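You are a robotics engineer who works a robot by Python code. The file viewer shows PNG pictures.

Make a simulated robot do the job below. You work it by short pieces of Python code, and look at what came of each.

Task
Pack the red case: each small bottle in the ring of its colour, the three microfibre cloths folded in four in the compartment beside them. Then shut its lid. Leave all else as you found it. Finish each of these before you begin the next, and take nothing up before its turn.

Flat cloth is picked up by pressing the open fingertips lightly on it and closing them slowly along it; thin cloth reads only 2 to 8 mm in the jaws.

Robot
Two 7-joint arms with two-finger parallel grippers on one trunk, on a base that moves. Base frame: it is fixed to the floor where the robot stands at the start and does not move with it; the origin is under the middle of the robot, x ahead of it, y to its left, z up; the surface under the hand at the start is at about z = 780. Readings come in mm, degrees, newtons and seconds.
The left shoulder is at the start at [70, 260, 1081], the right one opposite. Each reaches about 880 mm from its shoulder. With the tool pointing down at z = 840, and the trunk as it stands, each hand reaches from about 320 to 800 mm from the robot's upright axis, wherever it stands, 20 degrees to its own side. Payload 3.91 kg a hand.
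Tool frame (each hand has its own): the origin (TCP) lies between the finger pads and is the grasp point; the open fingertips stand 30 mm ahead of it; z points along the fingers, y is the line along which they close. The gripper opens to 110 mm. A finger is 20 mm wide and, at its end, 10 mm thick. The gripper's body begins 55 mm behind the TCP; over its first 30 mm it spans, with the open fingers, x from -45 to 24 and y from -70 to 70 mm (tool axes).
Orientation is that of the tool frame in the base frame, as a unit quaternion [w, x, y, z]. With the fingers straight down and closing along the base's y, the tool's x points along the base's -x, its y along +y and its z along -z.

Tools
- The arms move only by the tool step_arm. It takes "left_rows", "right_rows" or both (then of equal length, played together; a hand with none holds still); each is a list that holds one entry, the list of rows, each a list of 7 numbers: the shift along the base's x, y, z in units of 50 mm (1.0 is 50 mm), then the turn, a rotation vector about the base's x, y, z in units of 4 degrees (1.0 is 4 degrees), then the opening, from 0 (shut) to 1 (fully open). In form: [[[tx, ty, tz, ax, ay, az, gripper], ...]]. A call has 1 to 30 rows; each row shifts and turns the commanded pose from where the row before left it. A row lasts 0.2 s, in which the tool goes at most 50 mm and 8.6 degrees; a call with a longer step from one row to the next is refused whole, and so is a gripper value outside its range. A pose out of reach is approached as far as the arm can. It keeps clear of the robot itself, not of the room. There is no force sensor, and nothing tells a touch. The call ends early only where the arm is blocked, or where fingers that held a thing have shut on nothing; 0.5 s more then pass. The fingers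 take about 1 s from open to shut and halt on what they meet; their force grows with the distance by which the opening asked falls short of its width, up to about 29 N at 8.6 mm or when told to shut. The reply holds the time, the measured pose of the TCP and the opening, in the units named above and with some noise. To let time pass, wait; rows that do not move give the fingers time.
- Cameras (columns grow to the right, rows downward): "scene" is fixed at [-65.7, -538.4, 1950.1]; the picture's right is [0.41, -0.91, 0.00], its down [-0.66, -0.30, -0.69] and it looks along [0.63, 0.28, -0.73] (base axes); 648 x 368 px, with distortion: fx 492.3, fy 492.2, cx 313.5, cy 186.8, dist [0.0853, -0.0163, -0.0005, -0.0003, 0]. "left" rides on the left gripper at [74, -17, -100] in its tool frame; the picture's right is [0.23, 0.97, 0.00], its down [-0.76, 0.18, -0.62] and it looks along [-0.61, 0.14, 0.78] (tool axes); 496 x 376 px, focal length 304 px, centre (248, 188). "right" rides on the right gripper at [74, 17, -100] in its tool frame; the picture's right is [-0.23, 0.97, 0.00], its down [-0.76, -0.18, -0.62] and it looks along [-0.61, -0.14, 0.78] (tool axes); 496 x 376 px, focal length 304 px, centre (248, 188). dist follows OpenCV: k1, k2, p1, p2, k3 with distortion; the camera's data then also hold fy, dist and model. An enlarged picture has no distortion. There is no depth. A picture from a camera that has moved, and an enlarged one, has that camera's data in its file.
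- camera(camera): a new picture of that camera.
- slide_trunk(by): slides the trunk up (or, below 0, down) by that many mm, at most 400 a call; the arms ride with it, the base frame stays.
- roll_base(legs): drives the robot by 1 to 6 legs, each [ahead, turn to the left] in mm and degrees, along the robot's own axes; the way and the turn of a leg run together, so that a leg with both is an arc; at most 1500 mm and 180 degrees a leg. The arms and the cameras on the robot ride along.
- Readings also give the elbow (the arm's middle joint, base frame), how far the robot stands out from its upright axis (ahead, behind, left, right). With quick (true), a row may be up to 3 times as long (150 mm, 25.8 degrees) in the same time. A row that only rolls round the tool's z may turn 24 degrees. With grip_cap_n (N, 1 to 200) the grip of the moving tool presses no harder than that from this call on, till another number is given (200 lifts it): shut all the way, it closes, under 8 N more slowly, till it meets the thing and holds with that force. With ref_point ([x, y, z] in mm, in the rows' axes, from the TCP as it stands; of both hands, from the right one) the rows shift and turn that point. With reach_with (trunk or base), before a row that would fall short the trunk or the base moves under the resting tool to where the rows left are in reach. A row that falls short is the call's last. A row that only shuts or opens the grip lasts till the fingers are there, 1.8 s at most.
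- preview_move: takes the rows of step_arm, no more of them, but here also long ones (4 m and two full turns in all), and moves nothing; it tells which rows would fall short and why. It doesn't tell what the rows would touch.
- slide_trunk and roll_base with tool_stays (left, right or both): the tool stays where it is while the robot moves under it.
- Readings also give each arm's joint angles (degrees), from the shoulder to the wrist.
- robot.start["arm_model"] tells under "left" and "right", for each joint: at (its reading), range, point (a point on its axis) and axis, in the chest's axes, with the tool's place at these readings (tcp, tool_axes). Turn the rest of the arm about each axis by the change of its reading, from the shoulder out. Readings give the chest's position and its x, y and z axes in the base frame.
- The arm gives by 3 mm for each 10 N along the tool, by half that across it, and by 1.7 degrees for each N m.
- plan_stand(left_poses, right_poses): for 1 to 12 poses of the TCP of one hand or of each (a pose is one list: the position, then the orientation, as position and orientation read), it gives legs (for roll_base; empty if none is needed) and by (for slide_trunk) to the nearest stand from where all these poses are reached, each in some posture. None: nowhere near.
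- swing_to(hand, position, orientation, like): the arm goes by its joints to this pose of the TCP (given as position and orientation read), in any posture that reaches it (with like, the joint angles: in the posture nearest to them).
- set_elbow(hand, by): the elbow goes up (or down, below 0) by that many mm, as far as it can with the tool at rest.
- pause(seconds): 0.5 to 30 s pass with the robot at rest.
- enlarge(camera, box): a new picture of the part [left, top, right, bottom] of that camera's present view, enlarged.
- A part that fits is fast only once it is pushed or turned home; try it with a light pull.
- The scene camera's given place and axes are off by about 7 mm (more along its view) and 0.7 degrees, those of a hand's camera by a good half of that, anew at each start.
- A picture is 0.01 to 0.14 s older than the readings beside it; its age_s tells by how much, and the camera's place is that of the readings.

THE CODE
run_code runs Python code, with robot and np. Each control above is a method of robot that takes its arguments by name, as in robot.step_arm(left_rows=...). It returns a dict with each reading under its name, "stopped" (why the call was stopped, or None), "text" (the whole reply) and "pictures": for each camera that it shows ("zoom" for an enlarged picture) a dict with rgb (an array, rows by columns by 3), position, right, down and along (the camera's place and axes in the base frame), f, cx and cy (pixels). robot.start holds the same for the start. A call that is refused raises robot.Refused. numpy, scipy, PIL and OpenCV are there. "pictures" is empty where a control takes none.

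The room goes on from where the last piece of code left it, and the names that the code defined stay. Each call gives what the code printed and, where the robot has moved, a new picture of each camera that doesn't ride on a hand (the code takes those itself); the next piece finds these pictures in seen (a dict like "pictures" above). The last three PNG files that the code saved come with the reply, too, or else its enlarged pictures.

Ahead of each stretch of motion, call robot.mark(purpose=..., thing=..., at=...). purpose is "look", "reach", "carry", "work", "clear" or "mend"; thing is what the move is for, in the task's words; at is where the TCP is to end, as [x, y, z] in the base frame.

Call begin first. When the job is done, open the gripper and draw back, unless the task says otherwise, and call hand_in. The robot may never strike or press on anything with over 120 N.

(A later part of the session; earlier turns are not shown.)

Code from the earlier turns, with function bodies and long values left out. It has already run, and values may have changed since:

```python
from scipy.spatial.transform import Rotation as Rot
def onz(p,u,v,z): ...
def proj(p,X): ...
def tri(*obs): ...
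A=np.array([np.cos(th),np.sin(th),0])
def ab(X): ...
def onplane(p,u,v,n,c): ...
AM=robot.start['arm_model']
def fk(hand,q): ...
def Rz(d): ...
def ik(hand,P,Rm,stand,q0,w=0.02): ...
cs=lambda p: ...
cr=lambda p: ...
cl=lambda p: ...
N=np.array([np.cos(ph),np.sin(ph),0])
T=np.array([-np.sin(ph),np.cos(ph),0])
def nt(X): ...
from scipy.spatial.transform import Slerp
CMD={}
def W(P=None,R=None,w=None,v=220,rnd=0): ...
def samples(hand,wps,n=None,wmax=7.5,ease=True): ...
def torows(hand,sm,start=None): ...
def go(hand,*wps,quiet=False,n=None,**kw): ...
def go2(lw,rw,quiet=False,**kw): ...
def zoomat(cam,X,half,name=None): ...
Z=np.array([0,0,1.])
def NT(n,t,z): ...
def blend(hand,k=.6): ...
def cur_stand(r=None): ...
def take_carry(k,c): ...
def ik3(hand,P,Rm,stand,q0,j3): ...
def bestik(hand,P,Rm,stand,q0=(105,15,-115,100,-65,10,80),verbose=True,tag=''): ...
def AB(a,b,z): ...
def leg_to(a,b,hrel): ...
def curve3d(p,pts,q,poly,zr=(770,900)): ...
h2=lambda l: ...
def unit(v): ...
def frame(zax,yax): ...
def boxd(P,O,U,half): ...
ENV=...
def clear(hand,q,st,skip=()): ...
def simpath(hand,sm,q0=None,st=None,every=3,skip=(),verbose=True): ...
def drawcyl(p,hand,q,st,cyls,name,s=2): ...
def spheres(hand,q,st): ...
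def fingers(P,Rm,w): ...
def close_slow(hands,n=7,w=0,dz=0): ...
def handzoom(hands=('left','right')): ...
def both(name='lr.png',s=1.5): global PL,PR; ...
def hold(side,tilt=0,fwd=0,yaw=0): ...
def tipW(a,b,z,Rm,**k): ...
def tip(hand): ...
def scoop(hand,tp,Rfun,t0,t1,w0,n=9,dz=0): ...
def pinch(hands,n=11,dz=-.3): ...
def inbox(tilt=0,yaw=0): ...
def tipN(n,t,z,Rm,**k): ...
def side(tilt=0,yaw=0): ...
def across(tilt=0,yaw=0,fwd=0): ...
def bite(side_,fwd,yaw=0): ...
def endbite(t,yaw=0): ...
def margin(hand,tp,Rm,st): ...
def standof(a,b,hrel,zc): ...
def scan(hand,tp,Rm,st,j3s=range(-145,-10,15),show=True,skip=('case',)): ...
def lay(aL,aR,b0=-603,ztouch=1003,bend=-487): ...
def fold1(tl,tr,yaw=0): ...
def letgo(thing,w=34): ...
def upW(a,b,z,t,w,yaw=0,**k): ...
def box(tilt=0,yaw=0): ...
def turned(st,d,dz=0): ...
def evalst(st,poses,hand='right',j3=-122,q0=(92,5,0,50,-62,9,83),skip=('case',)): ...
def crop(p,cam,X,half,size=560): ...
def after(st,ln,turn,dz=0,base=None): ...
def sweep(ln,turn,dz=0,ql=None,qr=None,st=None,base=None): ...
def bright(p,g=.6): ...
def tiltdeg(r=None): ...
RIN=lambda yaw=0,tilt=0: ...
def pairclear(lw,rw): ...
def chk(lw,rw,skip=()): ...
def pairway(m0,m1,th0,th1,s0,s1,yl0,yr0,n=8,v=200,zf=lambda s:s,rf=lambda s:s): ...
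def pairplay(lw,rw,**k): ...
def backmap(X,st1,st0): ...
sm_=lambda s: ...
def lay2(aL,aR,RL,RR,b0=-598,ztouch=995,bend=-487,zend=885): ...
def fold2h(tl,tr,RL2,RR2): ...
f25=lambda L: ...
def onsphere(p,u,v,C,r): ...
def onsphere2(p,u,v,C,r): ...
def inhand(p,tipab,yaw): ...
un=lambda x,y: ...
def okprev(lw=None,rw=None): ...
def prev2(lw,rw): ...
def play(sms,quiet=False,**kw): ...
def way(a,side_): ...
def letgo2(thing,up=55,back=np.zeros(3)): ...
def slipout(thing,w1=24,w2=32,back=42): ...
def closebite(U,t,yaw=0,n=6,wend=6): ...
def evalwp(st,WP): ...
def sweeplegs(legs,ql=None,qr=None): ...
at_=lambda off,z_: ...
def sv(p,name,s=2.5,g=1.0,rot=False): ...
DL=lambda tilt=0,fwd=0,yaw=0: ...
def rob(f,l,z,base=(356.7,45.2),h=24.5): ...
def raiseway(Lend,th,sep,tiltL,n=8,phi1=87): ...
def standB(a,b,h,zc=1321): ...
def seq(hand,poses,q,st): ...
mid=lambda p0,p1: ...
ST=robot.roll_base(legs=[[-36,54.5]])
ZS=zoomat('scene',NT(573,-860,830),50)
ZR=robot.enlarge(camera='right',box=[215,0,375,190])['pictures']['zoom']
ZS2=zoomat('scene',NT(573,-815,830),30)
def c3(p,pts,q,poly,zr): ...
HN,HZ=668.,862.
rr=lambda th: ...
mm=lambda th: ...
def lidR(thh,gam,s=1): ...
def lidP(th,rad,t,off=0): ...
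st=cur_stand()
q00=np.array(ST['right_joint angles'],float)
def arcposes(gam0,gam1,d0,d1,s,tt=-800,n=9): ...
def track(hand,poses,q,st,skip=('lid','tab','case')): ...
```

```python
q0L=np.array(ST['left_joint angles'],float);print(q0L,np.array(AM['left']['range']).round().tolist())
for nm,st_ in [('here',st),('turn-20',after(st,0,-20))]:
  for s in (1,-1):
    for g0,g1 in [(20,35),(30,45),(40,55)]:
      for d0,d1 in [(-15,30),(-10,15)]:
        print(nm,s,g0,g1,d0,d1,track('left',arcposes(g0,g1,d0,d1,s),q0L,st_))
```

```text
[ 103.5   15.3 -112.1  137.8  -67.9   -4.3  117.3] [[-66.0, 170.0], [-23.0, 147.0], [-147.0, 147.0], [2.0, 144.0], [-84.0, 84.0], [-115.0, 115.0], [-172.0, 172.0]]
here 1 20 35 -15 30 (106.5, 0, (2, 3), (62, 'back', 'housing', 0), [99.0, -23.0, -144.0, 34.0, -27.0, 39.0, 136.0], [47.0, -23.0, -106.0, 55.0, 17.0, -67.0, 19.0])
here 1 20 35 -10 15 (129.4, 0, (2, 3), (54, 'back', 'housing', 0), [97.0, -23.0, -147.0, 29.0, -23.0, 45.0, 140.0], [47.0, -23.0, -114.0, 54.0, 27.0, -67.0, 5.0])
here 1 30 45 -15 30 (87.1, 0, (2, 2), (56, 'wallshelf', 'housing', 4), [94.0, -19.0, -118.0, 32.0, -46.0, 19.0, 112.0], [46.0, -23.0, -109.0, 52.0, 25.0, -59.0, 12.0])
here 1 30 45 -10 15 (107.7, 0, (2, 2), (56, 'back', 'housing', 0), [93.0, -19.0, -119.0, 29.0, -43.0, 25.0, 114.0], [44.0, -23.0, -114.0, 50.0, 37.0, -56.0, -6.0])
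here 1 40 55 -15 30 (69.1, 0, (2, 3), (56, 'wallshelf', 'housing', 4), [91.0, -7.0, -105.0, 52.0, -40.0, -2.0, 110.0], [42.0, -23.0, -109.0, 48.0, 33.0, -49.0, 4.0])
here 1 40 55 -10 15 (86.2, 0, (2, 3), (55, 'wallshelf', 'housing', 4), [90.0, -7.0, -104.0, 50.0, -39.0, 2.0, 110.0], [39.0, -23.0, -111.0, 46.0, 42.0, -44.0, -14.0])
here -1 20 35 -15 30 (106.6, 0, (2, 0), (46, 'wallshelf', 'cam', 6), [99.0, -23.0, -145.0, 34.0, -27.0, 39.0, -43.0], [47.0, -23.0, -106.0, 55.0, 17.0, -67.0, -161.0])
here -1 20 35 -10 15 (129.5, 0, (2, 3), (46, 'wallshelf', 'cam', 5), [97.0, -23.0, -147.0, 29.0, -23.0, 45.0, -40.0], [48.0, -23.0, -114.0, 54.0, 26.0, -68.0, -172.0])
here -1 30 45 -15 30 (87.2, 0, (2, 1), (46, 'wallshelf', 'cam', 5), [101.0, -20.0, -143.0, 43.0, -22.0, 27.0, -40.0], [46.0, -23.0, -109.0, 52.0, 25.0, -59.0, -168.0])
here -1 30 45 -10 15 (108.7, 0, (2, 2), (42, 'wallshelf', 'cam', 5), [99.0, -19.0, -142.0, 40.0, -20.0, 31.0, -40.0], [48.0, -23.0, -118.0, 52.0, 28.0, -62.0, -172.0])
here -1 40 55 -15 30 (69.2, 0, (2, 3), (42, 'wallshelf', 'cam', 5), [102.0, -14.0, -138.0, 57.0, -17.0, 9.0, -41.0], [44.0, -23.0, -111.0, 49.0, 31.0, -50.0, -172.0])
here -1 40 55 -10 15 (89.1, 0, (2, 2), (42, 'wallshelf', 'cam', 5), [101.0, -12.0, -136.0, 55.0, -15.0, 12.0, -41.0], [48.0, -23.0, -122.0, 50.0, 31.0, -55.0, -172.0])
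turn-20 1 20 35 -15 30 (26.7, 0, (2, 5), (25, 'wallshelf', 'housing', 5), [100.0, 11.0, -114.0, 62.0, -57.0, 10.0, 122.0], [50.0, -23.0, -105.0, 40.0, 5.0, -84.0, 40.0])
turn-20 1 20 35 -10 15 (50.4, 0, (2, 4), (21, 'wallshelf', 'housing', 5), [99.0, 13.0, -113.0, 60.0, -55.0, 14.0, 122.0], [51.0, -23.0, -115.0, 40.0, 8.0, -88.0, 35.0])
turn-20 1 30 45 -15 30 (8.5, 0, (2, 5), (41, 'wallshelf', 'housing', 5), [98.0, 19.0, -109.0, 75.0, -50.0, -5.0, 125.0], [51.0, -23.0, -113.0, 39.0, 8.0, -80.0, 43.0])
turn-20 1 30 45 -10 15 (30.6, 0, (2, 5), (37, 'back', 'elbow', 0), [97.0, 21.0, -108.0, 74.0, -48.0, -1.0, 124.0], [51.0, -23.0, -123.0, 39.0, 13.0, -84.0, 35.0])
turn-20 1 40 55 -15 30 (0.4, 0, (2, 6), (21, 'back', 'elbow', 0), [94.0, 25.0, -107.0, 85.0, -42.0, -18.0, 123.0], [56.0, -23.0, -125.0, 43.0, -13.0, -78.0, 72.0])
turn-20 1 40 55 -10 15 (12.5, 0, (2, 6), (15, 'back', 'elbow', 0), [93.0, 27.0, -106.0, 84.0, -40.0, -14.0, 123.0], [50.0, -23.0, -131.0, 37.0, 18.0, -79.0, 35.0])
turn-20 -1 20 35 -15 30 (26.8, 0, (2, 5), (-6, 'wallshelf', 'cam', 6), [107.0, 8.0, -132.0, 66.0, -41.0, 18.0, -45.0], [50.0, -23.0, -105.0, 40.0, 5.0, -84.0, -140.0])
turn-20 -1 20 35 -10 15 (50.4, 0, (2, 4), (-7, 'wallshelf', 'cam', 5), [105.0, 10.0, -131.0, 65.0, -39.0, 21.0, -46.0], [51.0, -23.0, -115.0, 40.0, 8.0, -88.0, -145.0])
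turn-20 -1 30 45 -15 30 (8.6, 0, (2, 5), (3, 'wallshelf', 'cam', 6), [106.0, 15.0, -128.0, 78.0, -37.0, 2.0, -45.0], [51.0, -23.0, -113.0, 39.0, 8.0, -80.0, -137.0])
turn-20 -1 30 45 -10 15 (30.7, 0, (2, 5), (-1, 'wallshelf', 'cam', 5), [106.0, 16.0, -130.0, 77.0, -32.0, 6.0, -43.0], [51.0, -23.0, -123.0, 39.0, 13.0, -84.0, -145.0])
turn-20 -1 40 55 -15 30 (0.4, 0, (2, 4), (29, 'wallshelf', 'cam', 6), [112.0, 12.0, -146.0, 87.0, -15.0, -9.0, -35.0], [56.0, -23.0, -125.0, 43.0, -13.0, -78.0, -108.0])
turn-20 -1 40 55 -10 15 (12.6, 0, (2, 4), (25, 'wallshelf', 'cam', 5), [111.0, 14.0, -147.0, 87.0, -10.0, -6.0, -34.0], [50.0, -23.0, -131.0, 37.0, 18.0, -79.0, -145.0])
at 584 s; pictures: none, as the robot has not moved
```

```python
for s in (1,-1):
  for g0,g1 in [(0,20),(0,30),(10,25),(10,35),(20,40)]:
    for d0,d1 in [(-20,60),(-20,48)]:
        print(s,g0,g1,d0,d1,track('right',arcposes(g0,g1,d0,d1,s,tt=-793,n=12),q00,st))
```

```text
1 0 20 -20 60 (160.4, 0, (4, 6), (-48, 'wallshelf', 'fore', 11), [93.0, -13.0, -147.0, 13.0, -68.0, 57.0, 172.0], [63.0, 23.0, -45.0, 2.0, -76.0, -3.0, 96.0])
1 0 20 -20 48 (163.3, 0, (4, 2), (-49, 'wallshelf', 'fore', 10), [93.0, -13.0, -147.0, 13.0, -68.0, 57.0, 172.0], [46.0, 30.0, -0.0, 2.0, -77.0, -3.0, 60.0])
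1 0 30 -20 60 (189.2, 0, (4, 3), (-50, 'rod1', 'fore', 11), [93.0, -13.0, -147.0, 13.0, -68.0, 57.0, 172.0], [65.0, 18.0, -57.0, 2.0, -71.0, -3.0, 107.0])
1 0 30 -20 48 (187.5, 0, (4, 2), (-56, 'wallshelf', 'fore', 10), [93.0, -13.0, -147.0, 13.0, -68.0, 57.0, 172.0], [33.0, 26.0, 32.0, 2.0, -74.0, -3.0, 31.0])
1 10 25 -20 60 (50.4, 0, (5, 2), (-51, 'wallshelf', 'upper', 8), [94.0, -7.0, -105.0, 22.0, -81.0, 7.0, 164.0], [18.0, 45.0, -36.0, 109.0, -39.0, -56.0, 138.0])
1 10 25 -20 48 (46.3, 0, (5, 2), (-54, 'wallshelf', 'elbow', 8), [94.0, -7.0, -105.0, 22.0, -81.0, 7.0, 164.0], [5.0, 43.0, -27.0, 109.0, -20.0, -44.0, 121.0])
1 10 35 -20 60 (56.0, 0, (5, 2), (-49, 'wallshelf', 'elbow', 11), [94.0, -7.0, -105.0, 22.0, -81.0, 7.0, 164.0], [27.0, 50.0, -64.0, 111.0, -4.0, -65.0, 127.0])
1 10 35 -20 48 (51.1, 0, (5, 2), (-49, 'wallshelf', 'elbow', 7), [94.0, -7.0, -105.0, 22.0, -81.0, 7.0, 164.0], [5.0, 42.0, -38.0, 110.0, 10.0, -50.0, 104.0])
1 20 40 -20 60 (65.8, 0, (5, 0), (-47, 'wallshelf', 'elbow', 7), [91.0, -3.0, -91.0, 36.0, -84.0, -17.0, 172.0], [50.0, 50.0, -101.0, 111.0, 14.0, -70.0, 136.0])
1 20 40 -20 48 (59.5, 0, (5, 0), (-50, 'wallshelf', 'elbow', 9), [91.0, -3.0, -91.0, 36.0, -84.0, -17.0, 172.0], [18.0, 47.0, -65.0, 109.0, 34.0, -54.0, 103.0])
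-1 0 20 -20 60 (0.1, 0, (3, 0), (-25, 'wallshelf', 'J5', 11), [102.0, -7.0, -147.0, 38.0, -50.0, 51.0, 13.0], [89.0, 43.0, -145.0, 109.0, -5.0, -40.0, 1.0])
-1 0 20 -20 48 (0.1, 0, (3, 0), (-38, 'wallshelf', 'J5', 10), [102.0, -7.0, -147.0, 38.0, -50.0, 51.0, 13.0], [80.0, 50.0, -143.0, 108.0, 18.0, -37.0, -16.0])
-1 0 30 -20 60 (0.1, 0, (3, 11), (-4, 'wallshelf', 'cam', 8), [102.0, -7.0, -147.0, 38.0, -50.0, 51.0, 13.0], [87.0, 38.0, -147.0, 111.0, -5.0, -56.0, 6.0])
-1 0 30 -20 48 (0.1, 0, (3, 11), (-27, 'wallshelf', 'fore', 11), [102.0, -7.0, -147.0, 38.0, -50.0, 51.0, 13.0], [78.0, 45.0, -147.0, 110.0, 31.0, -52.0, -21.0])
-1 10 25 -20 60 (0.1, 1, (3, 11), (-13, 'wallshelf', 'fore', 11), [105.0, -6.0, -141.0, 48.0, -54.0, 34.0, 16.0], [88.0, 41.0, -146.0, 110.0, -4.0, -48.0, 3.0])
-1 10 25 -20 48 (0.1, 3, (3, 11), (-38, 'wallshelf', 'fore', 11), [105.0, -6.0, -141.0, 48.0, -54.0, 34.0, 16.0], [78.0, 48.0, -144.0, 109.0, 24.0, -45.0, -19.0])
-1 10 35 -20 60 (0.1, 0, (3, 10), (-9, 'wallshelf', 'cam', 8), [105.0, -6.0, -141.0, 48.0, -54.0, 34.0, 16.0], [86.0, 35.0, -147.0, 111.0, -8.0, -63.0, 11.0])
-1 10 35 -20 48 (0.2, 0, (3, 10), (-27, 'wallshelf', 'fore', 11), [105.0, -6.0, -141.0, 48.0, -54.0, 34.0, 16.0], [75.0, 43.0, -147.0, 109.0, 39.0, -59.0, -27.0])
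-1 20 40 -20 60 (0.2, 0, (3, 10), (-7, 'wallshelf', 'cam', 8), [106.0, -6.0, -138.0, 56.0, -58.0, 20.0, 21.0], [85.0, 30.0, -147.0, 111.0, -19.0, -70.0, 24.0])
-1 20 40 -20 48 (0.4, 0, (3, 10), (-19, 'wallshelf', 'fore', 11), [106.0, -6.0, -138.0, 56.0, -58.0, 20.0, 21.0], [71.0, 40.0, -147.0, 108.0, 51.0, -66.0, -36.0])
at 584 s; pictures: none, as the robot has not moved
```

```python
def arcposes(gam0,gam1,d0,d1,s,tt=-800,n=9,rad=200):
    out=[]
    for k in np.linspace(0,1,n):
        th=106*(1-k)+4*k;Rm=lidR(th+d0+(d1-d0)*k,gam0+(gam1-gam0)*k,s);out.append((lidP(th,rad,tt)-29*Rm[:,2],Rm))
    return out
for s in (-1,):
 for tt in (-690,-670):
  for g0,g1 in [(0,0),(0,10),(0,20),(10,30)]:
    for d0,d1 in [(-18,50),(-18,35)]:
        print(s,tt,g0,g1,d0,d1,track('right',arcposes(g0,g1,d0,d1,s,tt=tt,n=12,rad=180),q00,st))
```

```text
-1 -690 0 0 -18 50 (0.0, 18, (3, 11), (-10, 'wallshelf', 'fore', 11), [105.0, -4.0, -129.0, 61.0, -58.0, 31.0, 23.0], [80.0, 51.0, -129.0, 115.0, -8.0, -25.0, -6.0])
-1 -690 0 0 -18 35 (0.0, 18, (3, 0), (-34, 'wallshelf', 'fore', 11), [105.0, -4.0, -129.0, 61.0, -58.0, 31.0, 23.0], [68.0, 56.0, -127.0, 112.0, 15.0, -18.0, -24.0])
-1 -690 0 10 -18 50 (0.0, 16, (3, 11), (4, 'wallshelf', 'fore', 11), [105.0, -4.0, -129.0, 61.0, -58.0, 31.0, 23.0], [78.0, 48.0, -131.0, 119.0, -4.0, -42.0, -7.0])
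-1 -690 0 10 -18 35 (0.1, 18, (3, 0), (-27, 'wallshelf', 'fore', 11), [105.0, -4.0, -129.0, 61.0, -58.0, 31.0, 23.0], [63.0, 54.0, -127.0, 117.0, 26.0, -33.0, -32.0])
-1 -690 0 20 -18 50 (0.2, 12, (3, 11), (13, 'wallshelf', 'fore', 11), [105.0, -4.0, -129.0, 61.0, -58.0, 31.0, 23.0], [77.0, 43.0, -135.0, 122.0, 4.0, -59.0, -9.0])
-1 -690 0 20 -18 35 (0.1, 16, (4, 8), (-25, 'wallshelf', 'fore', 11), [105.0, -4.0, -129.0, 61.0, -58.0, 31.0, 23.0], [56.0, 50.0, -125.0, 119.0, 42.0, -46.0, -46.0])
-1 -690 10 30 -18 50 (2.6, 0, (3, 11), (37, 'wallshelf', 'fore', 11), [106.0, -6.0, -128.0, 66.0, -62.0, 20.0, 28.0], [82.0, 30.0, -147.0, 122.0, 6.0, -75.0, 5.0])
-1 -690 10 30 -18 35 (1.2, 11, (5, 11), (-50, 'wallshelf', 'elbow', 11), [106.0, -6.0, -128.0, 66.0, -62.0, 20.0, 28.0], [51.0, 42.0, -129.0, 118.0, 73.0, -55.0, -68.0])
-1 -670 0 0 -18 50 (0.0, 19, (2, 0), (0, 'wallshelf', 'fore', 11), [105.0, -4.0, -126.0, 64.0, -59.0, 28.0, 25.0], [78.0, 50.0, -127.0, 118.0, -9.0, -29.0, -7.0])
-1 -670 0 0 -18 35 (0.0, 19, (2, 0), (-27, 'wallshelf', 'fore', 11), [105.0, -4.0, -126.0, 64.0, -59.0, 28.0, 25.0], [65.0, 56.0, -125.0, 115.0, 16.0, -21.0, -27.0])
-1 -670 0 10 -18 50 (0.1, 18, (4, 9), (9, 'wallshelf', 'fore', 11), [105.0, -4.0, -126.0, 64.0, -59.0, 28.0, 25.0], [75.0, 48.0, -128.0, 122.0, -4.0, -46.0, -8.0])
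-1 -670 0 10 -18 35 (0.1, 16, (4, 8), (-21, 'wallshelf', 'fore', 11), [105.0, -4.0, -126.0, 64.0, -59.0, 28.0, 25.0], [59.0, 54.0, -123.0, 119.0, 27.0, -36.0, -36.0])
-1 -670 0 20 -18 50 (0.2, 13, (3, 11), (14, 'wallshelf', 'fore', 11), [105.0, -4.0, -126.0, 64.0, -59.0, 28.0, 25.0], [75.0, 42.0, -134.0, 124.0, 6.0, -63.0, -11.0])
-1 -670 0 20 -18 35 (0.2, 13, (4, 8), (-33, 'wallshelf', 'fore', 11), [105.0, -4.0, -126.0, 64.0, -59.0, 28.0, 25.0], [50.0, 50.0, -120.0, 121.0, 45.0, -47.0, -53.0])
-1 -670 10 30 -18 50 (0.1, 3, (3, 11), (80, 'rod1', 'elbow', 11), [106.0, -7.0, -126.0, 69.0, -63.0, 18.0, 30.0], [82.0, 13.0, -144.0, 122.0, -66.0, -78.0, 83.0])
-1 -670 10 30 -18 35 (1.6, 0, (3, 11), (46, 'wallshelf', 'elbow', 11), [106.0, -7.0, -126.0, 69.0, -63.0, 18.0, 30.0], [75.0, 13.0, -147.0, 119.0, -74.0, -98.0, 101.0])
at 584 s; pictures: none, as the robot has not moved
```

```python
def sideR(th,gam,beta,s=1):
    g,b_=np.radians(gam),np.radians(beta);z=-(np.cos(b_)*(np.cos(g)*rr(th)+np.sin(g)*T)+np.sin(b_)*mm(th));return frame(z,s*mm(th))
def sideposes(g0,g1,b0,b1,s,n=12,rad=172,tt=-660):
    out=[]
    for k in np.linspace(0,1,n):
        th=106*(1-k)+4*k;Rm=sideR(th,g0+(g1-g0)*k,b0+(b1-b0)*k,s);out.append((lidP(th,rad,tt)-29*Rm[:,2],Rm))
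    return out
for s in (1,-1):
  for g0,g1 in [(30,90),(45,90),(45,75),(60,90),(90,90)]:
    for b0,b1 in [(0,20),(-10,35)]:
        print(s,g0,g1,b0,b1,track('left',sideposes(g0,g1,b0,b1,s),q0L,st))
for a_,b_,z_,yw in [(470,-560,1000,0),(500,-570,1000,10),(520,-590,960,10),(480,-540,1000,15)]:
    print(a_,b_,z_,yw,end=' ');simpath('right',samples('right',[tipN(565,-812,940,box(4,3),v=160,rnd=40),tipN(520,-720,985,box(0,0),v=220,rnd=50),tipW(a_,b_,z_,hold('right',0,0,yw),v=200)]))
```

```text
1 30 90 0 20 (0.5, 0, (2, 8), (45, 'back', 'elbow', 0), [90.0, 13.0, -101.0, 82.0, -45.0, 1.0, 121.0], [64.0, -14.0, -147.0, 82.0, 44.0, -57.0, 1.0])
1 30 90 -10 35 (0.1, 0, (2, 8), (56, 'back', 'elbow', 0), [93.0, 9.0, -103.0, 86.0, -50.0, -9.0, 129.0], [82.0, -23.0, -147.0, 89.0, -2.0, -54.0, 52.0])
1 45 90 0 20 (0.2, 0, (3, 7), (29, 'back', 'elbow', 0), [83.0, 21.0, -99.0, 94.0, -32.0, -16.0, 116.0], [64.0, -14.0, -147.0, 82.0, 44.0, -57.0, 1.0])
1 45 90 -10 35 (0.1, 0, (3, 8), (38, 'back', 'elbow', 0), [86.0, 16.0, -102.0, 97.0, -38.0, -27.0, 126.0], [82.0, -23.0, -147.0, 89.0, -2.0, -54.0, 52.0])
1 45 75 0 20 (0.2, 0, (2, 9), (29, 'back', 'elbow', 0), [83.0, 21.0, -99.0, 94.0, -32.0, -16.0, 116.0], [68.0, -23.0, -147.0, 82.0, 13.0, -77.0, 37.0])
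1 45 75 -10 35 (0.0, 0, (2, 11), (38, 'back', 'elbow', 0), [86.0, 16.0, -102.0, 97.0, -38.0, -27.0, 126.0], [75.0, -23.0, -132.0, 85.0, -32.0, -63.0, 68.0])
1 60 90 0 20 (0.1, 0, (3, 11), (29, 'back', 'elbow', 0), [73.0, 26.0, -97.0, 100.0, -12.0, -26.0, 102.0], [64.0, -14.0, -147.0, 82.0, 44.0, -57.0, 1.0])
1 60 90 -10 35 (0.1, 9, (3, 9), (32, 'back', 'elbow', 0), [77.0, 22.0, -101.0, 103.0, -15.0, -42.0, 110.0], [75.0, -14.0, -136.0, 89.0, 1.0, -54.0, 31.0])
1 90 90 0 20 (0.0, 20, (2, 11), (76, 'table', 'housing', 11), [48.0, 23.0, -91.0, 95.0, 31.0, -17.0, 65.0], [50.0, -3.0, -123.0, 82.0, 42.0, -44.0, -27.0])
1 90 90 -10 35 (0.1, 19, (2, 11), (97, 'back', 'elbow', 5), [48.0, 20.0, -94.0, 97.0, 41.0, -30.0, 59.0], [61.0, -4.0, -118.0, 89.0, 5.0, -53.0, 3.0])
-1 30 90 0 20 (8.0, 0, (2, 8), (53, 'back', 'elbow', 0), [100.0, 9.0, -121.0, 85.0, -28.0, 7.0, -48.0], [67.0, -15.0, -147.0, 83.0, 38.0, -58.0, -172.0])
-1 30 90 -10 35 (0.1, 0, (2, 8), (71, 'back', 'elbow', 0), [104.0, 4.0, -124.0, 88.0, -33.0, -2.0, -40.0], [82.0, -23.0, -147.0, 89.0, -2.0, -54.0, -128.0])
-1 45 90 0 20 (8.0, 0, (3, 7), (33, 'back', 'elbow', 0), [95.0, 16.0, -121.0, 95.0, -16.0, -12.0, -53.0], [67.0, -15.0, -147.0, 83.0, 38.0, -58.0, -172.0])
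-1 45 90 -10 35 (0.2, 0, (3, 6), (50, 'back', 'elbow', 0), [100.0, 10.0, -125.0, 98.0, -21.0, -23.0, -42.0], [82.0, -23.0, -147.0, 89.0, -2.0, -54.0, -128.0])
-1 45 75 0 20 (0.2, 0, (2, 8), (33, 'back', 'elbow', 0), [95.0, 16.0, -121.0, 95.0, -16.0, -12.0, -53.0], [68.0, -23.0, -147.0, 82.0, 13.0, -77.0, -143.0])
-1 45 75 -10 35 (0.1, 0, (2, 8), (50, 'back', 'elbow', 0), [100.0, 10.0, -125.0, 98.0, -21.0, -23.0, -42.0], [75.0, -23.0, -132.0, 85.0, -32.0, -63.0, -112.0])
-1 60 90 0 20 (8.0, 0, (3, 5), (29, 'back', 'elbow', 0), [92.0, 18.0, -130.0, 100.0, 9.0, -26.0, -62.0], [67.0, -15.0, -147.0, 83.0, 38.0, -58.0, -172.0])
-1 60 90 -10 35 (0.1, 0, (3, 3), (53, 'back', 'elbow', 0), [100.0, 8.0, -140.0, 103.0, 6.0, -40.0, -45.0], [80.0, -20.0, -143.0, 89.0, -1.0, -54.0, -135.0])
-1 90 90 0 20 (83.5, 0, (2, 4), (79, 'table', 'housing', 11), [85.0, -14.0, -147.0, 95.0, -84.0, -110.0, 65.0], [67.0, -15.0, -147.0, 83.0, 38.0, -58.0, -172.0])
-1 90 90 -10 35 (85.7, 0, (2, 4), (102, 'table', 'housing', 11), [87.0, -17.0, -147.0, 94.0, -84.0, -101.0, 65.0], [77.0, -16.0, -139.0, 89.0, 1.0, -54.0, -143.0])
470 -560 1000 0 right rows 11 end q [  98.   51. -111.  142.  -77.   -8.  145.] elb [ 332. -739. 1352.] err 0.0 [(46, 'wallshelf', 'housing', 7), (55, 'rod1', 'housing', 7), (71, 'wall', 'elbow', 10), (83, 'lid', 'housing', 0)]
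500 -570 1000 10 right rows 10 end q [  98.   49. -110.  136.  -76.   -6.  132.] elb [ 347. -736. 1354.] err 0.0 [(43, 'wallshelf', 'housing', 7), (51, 'rod1', 'housing', 7), (74, 'wall', 'elbow', 9), (83, 'lid', 'housing', 0)]
520 -590 960 10 right rows 10 end q [  93.   48. -112.  126.  -73.  -10.  123.] elb [ 353. -736. 1329.] err 0.0 [(30, 'wallshelf', 'housing', 7), (47, 'rod1', 'housing', 7), (75, 'wall', 'elbow', 9), (83, 'lid', 'housing', 0)]
480 -540 1000 15 right rows 11 end q [  98.   46. -111.  143.  -76.   -9.  136.] elb [ 362. -733. 1354.] err 0.0 [(50, 'wallshelf', 'cam', 3), (65, 'rod1', 'housing', 7), (77, 'wall', 'elbow', 10), (83, 'lid', 'housing', 0)]
at 584 s; pictures: none, as the robot has not moved
```

```python
Rs=sideR(106,90,0,1)
pre=lidP(106,172,-590)
lw=[W(pre-29*Rs[:,2],Rs,w=40,v=200)]
rw=[tipN(565,-812,945,box(4,2),v=160,rnd=40),tipN(540,-700,1000,box(0,0),v=220,rnd=60),tipW(492,-562,1000,box(0,0),w=36,v=200)]
chk(lw,rw);print(okprev(lw,rw))
ql=simpath('left',samples('left',lw),verbose=False);qr=simpath('right',samples('right',rw),verbose=False)
Pr,rr_,nr=spheres('right',qr,st);q=ql;best=[]
for P,Rm in sideposes(90,90,0,15,1):
    q,e,pts=ik('left',P,Rm,st,q,w=.05);Pl,rl,nl=spheres('left',q,st);D=np.linalg.norm(Pl[:,None]-Pr[None],axis=2)-rl[:,None]-rr_[None]
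    print(q.round(),round(e,1),ab(pts[3]).round(),clear('left',q,st,('lid','tab'))[:2],round(D.min()))
```

```text
left rows 16 end q [ 42.  32. -89. 107.  33. -17.  58.] elb [ 843.   88. 1075.] err 0.0 [(9, 'back', 'elbow', 5), (135, 'lid', 'housing', 15), (155, 'shelf', 'cam', 15)]
right rows 11 end q [  98.   49. -110.  138.  -77.   -7.  131.] elb [ 347. -736. 1352.] err 0.0 [(56, 'wallshelf', 'housing', 8), (65, 'rod1', 'housing', 8), (74, 'wall', 'elbow', 10), (83, 'lid', 'housing', 0)]
pair (222, 'housing', 'housing', 9)
every row is in reach
True
[ 46.  23. -87.  95.  28. -16.  63.] 0.0 [ 841.   25. 1075.] [(98, 'back', 'elbow'), (135, 'case', 'cam')] 264
[ 47.  22. -89.  97.  30. -18.  52.] 0.0 [ 840.   16. 1076.] [(99, 'back', 'elbow'), (135, 'case', 'cam')] 239
[ 47.  20. -92.  98.  32. -20.  42.] 0.0 [ 837.    5. 1075.] [(102, 'back', 'elbow'), (134, 'case', 'cam')] 209
[ 47.  18. -95.  99.  34. -22.  32.] 0.0 [ 833.   -7. 1074.] [(107, 'back', 'elbow'), (133, 'case', 'cam')] 182
[ 48.  16. -98.  99.  36. -24.  22.] 0.0 [ 827.  -20. 1071.] [(113, 'back', 'elbow'), (131, 'case', 'cam')] 160
[  48.   14. -101.   99.   37.  -26.   12.] 0.0 [ 819.  -33. 1068.] [(121, 'back', 'elbow'), (128, 'case', 'cam')] 145
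[  47.   11. -104.   98.   39.  -28.    3.] 0.0 [ 810.  -47. 1064.] [(121, 'case', 'housing'), (131, 'back', 'elbow')] 139
[  47.    9. -107.   95.   41.  -30.   -6.] 0.0 [ 799.  -60. 1060.] [(107, 'case', 'housing'), (131, 'shelf', 'cam')] 141
[  47.    6. -110.   92.   43.  -32.  -15.] 0.0 [ 786.  -73. 1056.] [(93, 'case', 'housing'), (124, 'shelf', 'cam')] 134
[  46.    3. -113.   89.   44.  -33.  -22.] 0.0 [ 773.  -85. 1052.] [(82, 'case', 'housing'), (112, 'table', 'housing')] 126
[  45.    0. -116.   84.   46.  -35.  -29.] 0.0 [ 758.  -96. 1047.] [(76, 'case', 'housing'), (90, 'table', 'housing')] 130
[  44.   -2. -119.   79.   48.  -36.  -35.] 0.0 [ 743. -106. 1042.] [(67, 'table', 'housing'), (72, 'case', 'housing')] 146
at 584 s; pictures: scene
```

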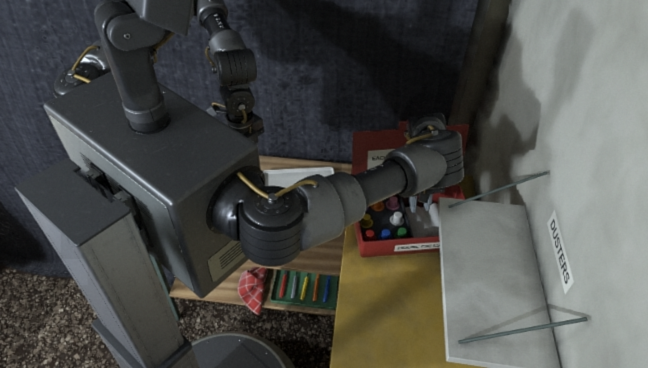

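```python
sl_=Slerp([0,1],Rot.from_matrix([CMD['left'][1],Rs]))
def worst(q,st):
    p,R,pts=fk('left',q);C=Rz(st[2]);pts=pts@C.T+[st[0],st[1],st[3]];S_,E_,W_=pts[1],pts[3],pts[4];u=unit(W_-S_);c=S_+u*((E_-S_)@u);r=np.linalg.norm(E_-c)
    return 1003-58-(c@A+r*np.sqrt(1-(u@A)**2))
for mids in [[(690,-400,1030,.6)],[(660,-400,1030,.7)],[(660,-330,1030,.3),(670,-430,1030,.85)],[(640,-320,1020,.3),(660,-440,1020,.9)],[(680,-340,1020,.2),(720,-450,1020,.8)]]:
    lw=[tipW(a_,b_,z_,sl_(k).as_matrix(),v=220,rnd=50) for a_,b_,z_,k in mids]+[W(pre-29*Rs[:,2],Rs,w=40,v=200)]
    q=q0L;o=[]
    for P,Rm,g in samples('left',lw):
        q,e,pts=ik('left',P,Rm,st,q,w=.05);o.append((clear('left',q,st,[k for k in ENV if k!='back'])[0][0],round(worst(q,st)),round(pts[3][2])))
    print(mids,q.round(),pairclear(lw,rw));print('   ',o[::2])
```

```text
[(690, -400, 1030, 0.6)] [ 40.  32. -86. 107.  31. -16.  57.] (155, 'housing', 'housing', 9)
    [(38, 29, 1396), (28, 23, 1373), (22, 20, 1339), (21, 20, 1290), (26, 20, 1221), (47, 23, 1149), (72, 31, 1105), (95, 43, 1076)]
[(660, -400, 1030, 0.7)] [ 35.  31. -77. 107.  24. -15.  54.] (160, 'housing', 'housing', 11)
    [(38, 29, 1396), (29, 24, 1373), (23, 21, 1337), (22, 20, 1285), (32, 23, 1201), (78, 36, 1096), (104, 42, 1064), (115, 45, 1054)]
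[(660, -330, 1030, 0.3), (670, -430, 1030, 0.85)] [ 36.  32. -79. 107.  26. -16.  55.] (145, 'housing', 'housing', 12)
    [(41, 31, 1398), (42, 36, 1379), (43, 40, 1345), (35, 33, 1287), (40, 30, 1187), (95, 49, 1075), (140, 73, 1030), (123, 55, 1045), (115, 47, 1054)]
[(640, -320, 1020, 0.3), (660, -440, 1020, 0.9)] [ 34.  31. -76. 107.  24. -15.  54.] (139, 'housing', 'housing', 13)
    [(42, 32, 1396), (46, 40, 1374), (50, 47, 1337), (41, 39, 1275), (50, 35, 1161), (118, 62, 1050), (173, 95, 1005), (153, 76, 1019), (126, 51, 1043)]
[(680, -340, 1020, 0.2), (720, -450, 1020, 0.8)] [ 43.  32. -91. 107.  34. -17.  59.] (131, 'housing', 'housing', 9)
    [(43, 33, 1397), (52, 45, 1379), (45, 42, 1347), (33, 31, 1299), (29, 26, 1233), (46, 30, 1157), (77, 46, 1100), (88, 46, 1083)]
at 584 s; pictures: none, as the robot has not moved
```

```python
blend('left',1.)
mids=[(640,-320,1020,.3),(660,-435,1020,.9)]
sl_=Slerp([0,1],Rot.from_matrix([CMD['left'][1],Rs]))
lw=[tipW(a_,b_,z_,sl_(k).as_matrix(),v=220,rnd=50) for a_,b_,z_,k in mids]+[W(pre-29*Rs[:,2],Rs,w=40,v=200)]
chk(lw,rw)
if okprev(lw,rw):
    robot.mark(purpose='reach',thing='lid of the red case',at=np.round(lidP(106,172,-660)-29*Rs[:,2]).tolist())
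    go2(lw,rw);both();sv(PL,'l.png',2.5,.7);ZS=zoomat('scene',NT(650,-790,930),85);sv(ZS,'s.png',2,.7)
```

```text
left rows 18 end q [ 33.  31. -75. 107.  23. -15.  54.] elb [ 813.  101. 1046.] err 0.2 [(39, 'back', 'elbow', 7), (135, 'lid', 'housing', 17), (155, 'shelf', 'cam', 17), (302, 'case', 'housing', 4)]
right rows 11 end q [  98.   49. -110.  138.  -77.   -7.  131.] elb [ 347. -736. 1352.] err 0.0 [(56, 'wallshelf', 'housing', 8), (65, 'rod1', 'housing', 8), (74, 'wall', 'elbow', 10), (83, 'lid', 'housing', 0)]
pair (143, 'housing', 'housing', 13)
every row is in reach
t587.7 left P [ 898.6 -136.9 1027.6] err [-0.1  0.7  0.3] 0.2deg w 40.9 q [30, 30, -70, 108, 19, -15, 52] elb [ 801.  104. 1035.]
t587.7 right P [ 631.6 -398.2 1029.1] err [-0.5 -0.2  0.1] 0.3deg w 34.6 q [102, 48, -116, 139, -73, -7, 131] elb [ 351. -734. 1368.]
at 588 s; pictures: scene, lr.png, l.png, s.png
```

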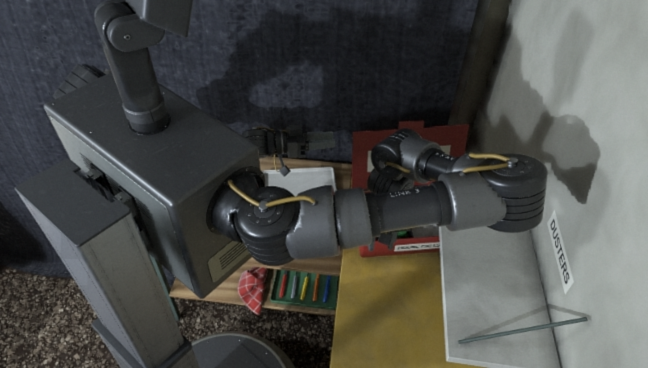

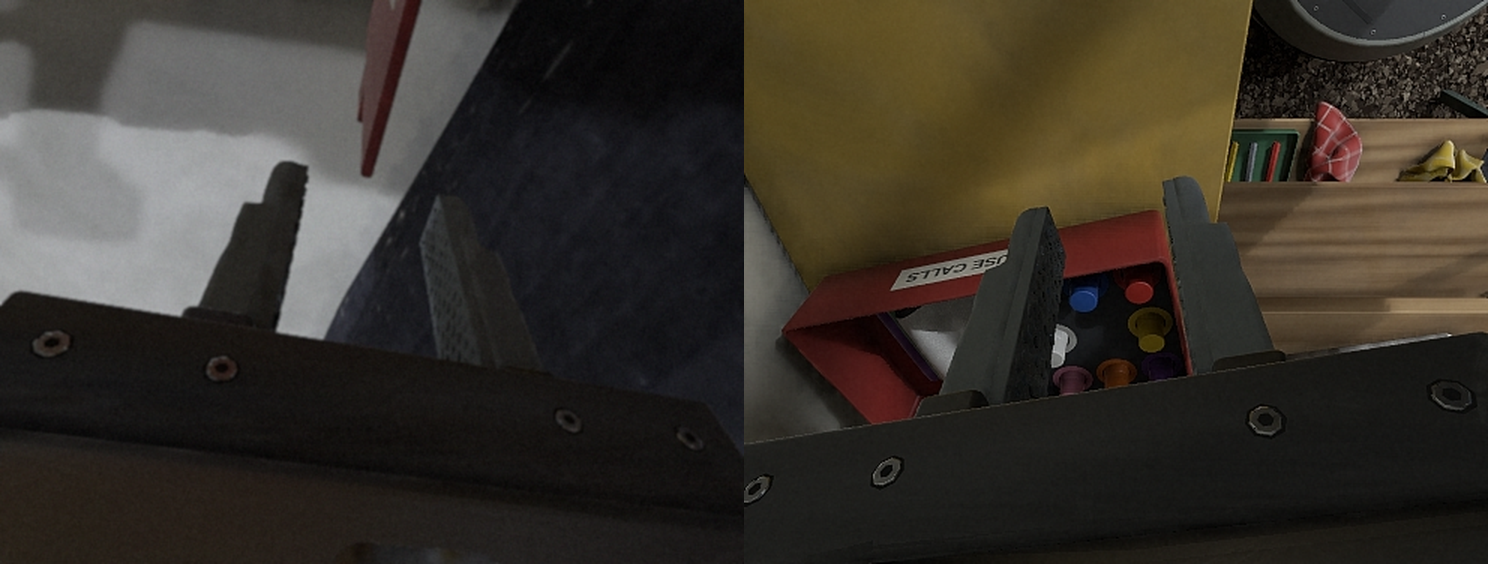

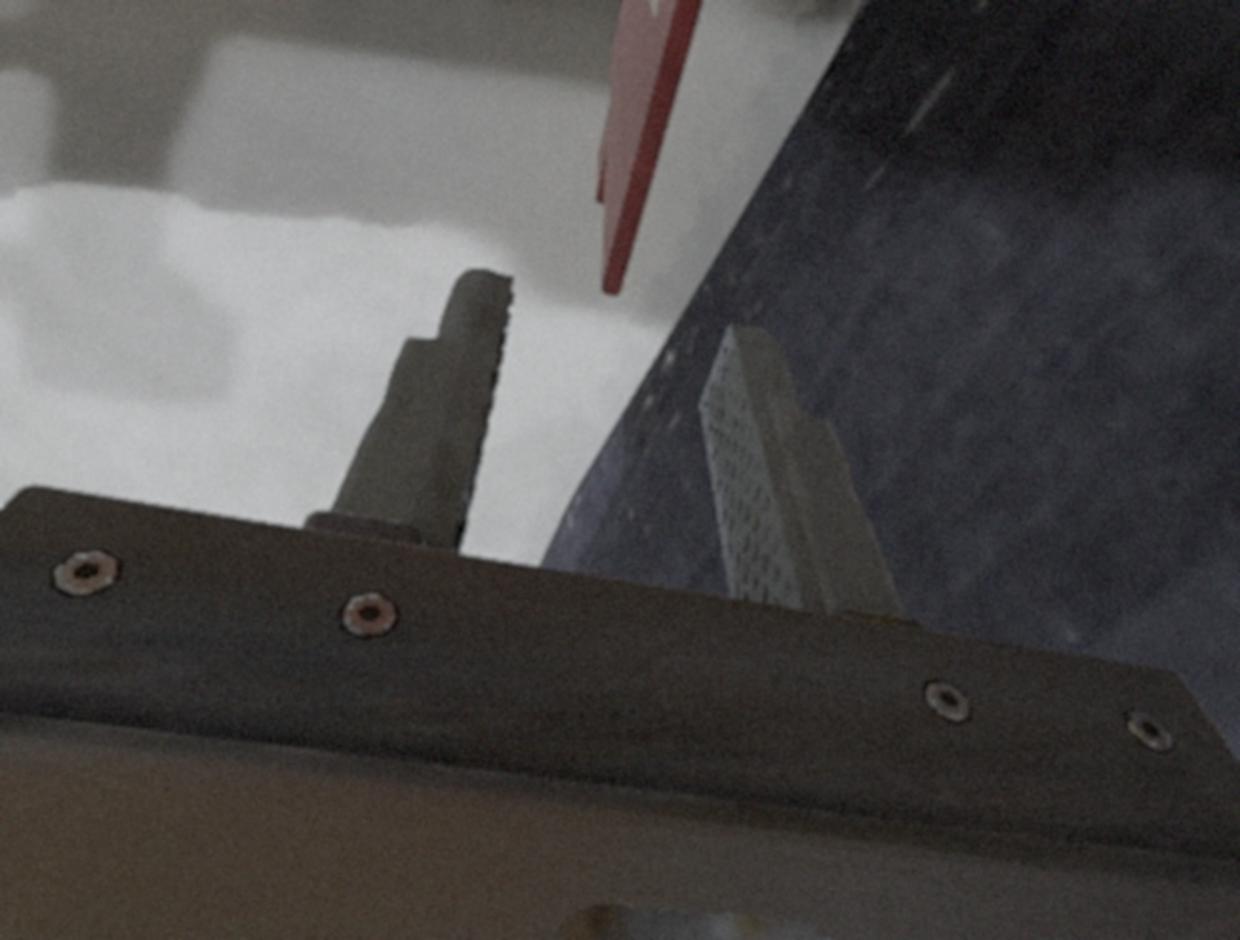

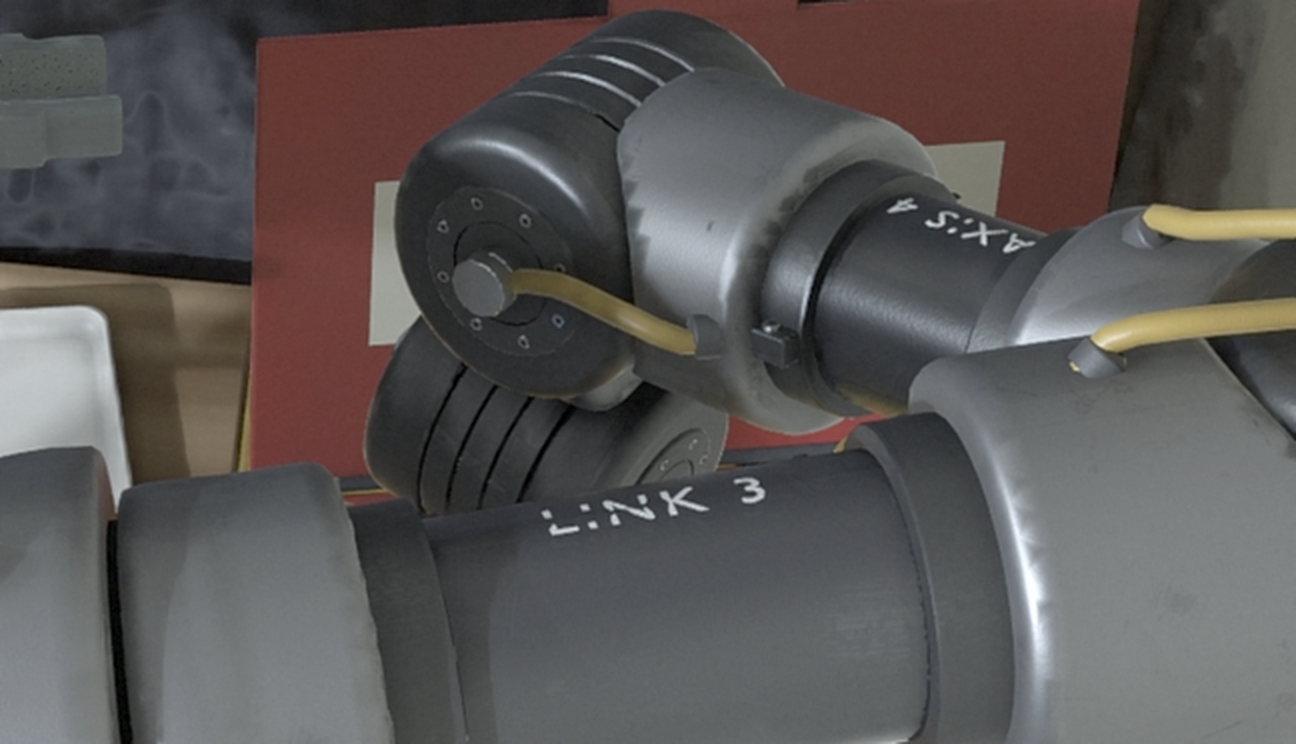

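```python
X,e=tri((cl(PL),612/2.5,293/2.5),(cs(ZS),258/2,40/2));print('top-left corner',nt(X),e);tE=nt(X)[1]
pts_=[nt(onplane(cl(PL),x/2.5,y/2.5,T,tE)) for x,y in [(603,292),(620,294),(675,2),(701,2)]];print(np.round(pts_,1))
c0_=(pts_[0]+pts_[1])/2;c1_=(pts_[2]+pts_[3])/2;d_=c0_-c1_;print('angle',np.degrees(np.arctan2(d_[2],-d_[0])),'n at z=862',c0_[0]-(c0_[2]-862)*d_[0]/d_[2])
print('bottom-left corner',nt(onplane(cs(ZS),250/2,468/2,T,tE)))
ZR=robot.enlarge(camera='right',box=[10,110,330,300])['pictures']['zoom'];sv(ZR,'r.png',2.5,.6)
ZL=robot.enlarge(camera='left',box=[200,0,320,130])['pictures']['zoom'];sv(ZL,'l.png',2.5,.6)
```

```text
top-left corner [ 723.  -645.1 1042.1] [0.3, 0.3]
[[ 720.6 -645.1 1042.7]
 [ 724.8 -645.1 1041. ]
 [ 702.  -645.1  977.1]
 [ 706.8 -645.1  974.3]]
angle 105.4836079226787 n at z=862 672.8638408044699
bottom-left corner [ 676.1 -645.1  863.9]
at 588 s; pictures: r.png, l.png
```

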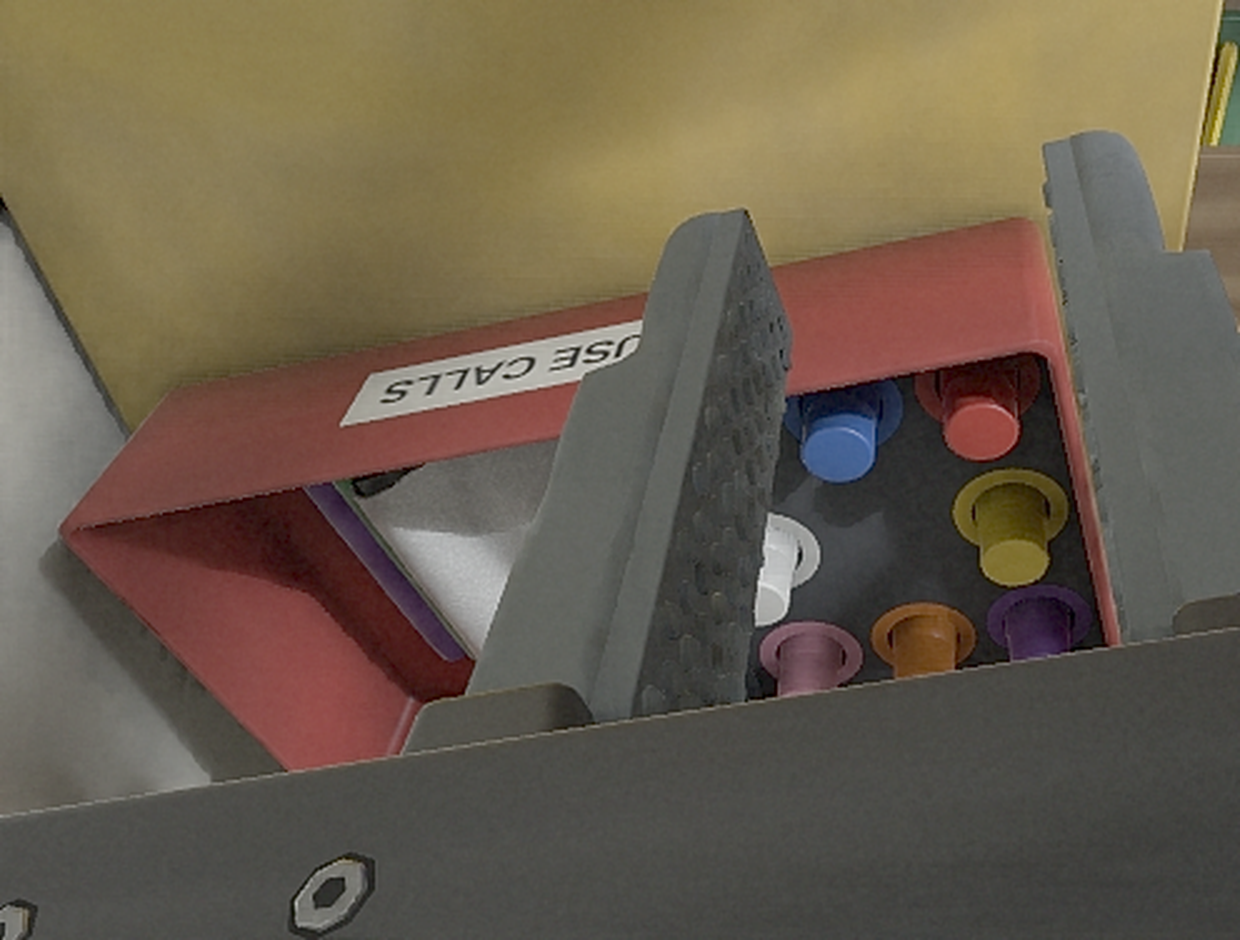

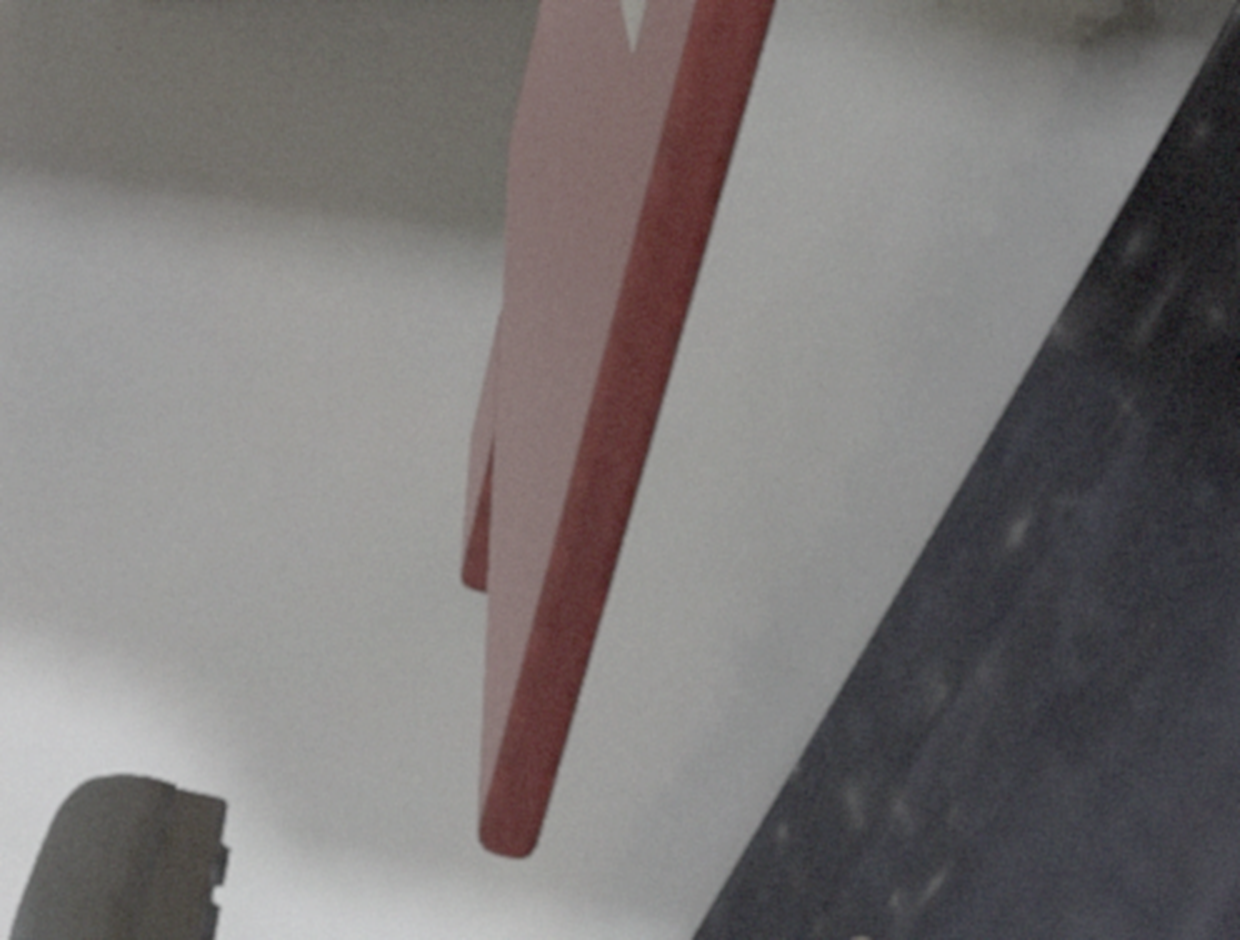

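```python
print('rim',[nt(onplane(cr(ZR),x/2.5,y/2.5,N,nn)).round(1).tolist() for x,y,nn in [(1030,348,480),(800,390,480),(420,466,480)]],'foot',[nt(onz(cr(ZR),x/2.5,y/2.5,781)).round(1).tolist() for x,y in [(1020,216),(780,265),(400,345)]])
blend('left',1.)
HN,HZ,OFF,RAD,TT=669.,860.5,3.7,168.,-662.
def lidpose(th,beta,w,tt=TT):
    Rm=sideR(th,90,beta,1);return (lidP(th,RAD,tt,OFF)-29*Rm[:,2],Rm,w/110)
P1_,R1_,_=lidpose(105.5,0,20);P0_=lidpose(105.5,0,20,-632)[0]
wps=[W(P0_,R1_,w=24,v=110,rnd=6),W(P1_,R1_,w=18,v=70)]
n_=22;ks_=(1-np.cos(np.pi*np.arange(1,n_+1)/n_))/2;ks_=.7*ks_+.3*np.arange(1,n_+1)/n_
arc=[lidpose(105.5+(5-105.5)*k,10*k,14) for k in ks_]
print(np.diff(np.r_[0,ks_]).max()*100.5)
q=simpath('left',samples('left',wps),skip=('lid','tab'));simpath('left',arc,q0=q,skip=('lid','tab'))
if okprev(wps,None):
    go('left',*wps);both();sv(PL,'l.png',2.5,.7)
    print(robot.preview_move(left_rows=[torows('left',arc)])['text'])
```

```text
rim [[480.0, -653.1, 855.8], [480.0, -720.9, 855.5], [480.0, -840.8, 858.3]] foot [[480.6, -651.2, 781.0], [480.9, -734.5, 781.0], [482.2, -877.9, 781.0]]
6.376378981717359
left rows 6 end q [ 36.  21. -70.  94.  16. -13.  54.] elb [ 803.   35. 1035.] err 0.0 [(112, 'back', 'housing', 5), (130, 'case', 'cam', 5), (149, 'shelf', 'cam', 2)]
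left rows 22 end q [  34.    0. -104.   77.   44.  -23.  -47.] elb [ 711.  -69. 1004.] err 0.0 [(63, 'table', 'housing', 21), (70, 'case', 'housing', 21), (92, 'shelf', 'cam', 21), (117, 'back', 'housing', 0)]
every row is in reach
t589.5 left P [ 935.4 -199.8 1021.2] err [-0.4 -0.5 -0.2] 0.2deg w 18.1 q [36, 21, -70, 94, 17, -12, 54] elb [ 803.   35. 1037.]
every row is in reach
at 589 s; pictures: scene, lr.png, l.png
```

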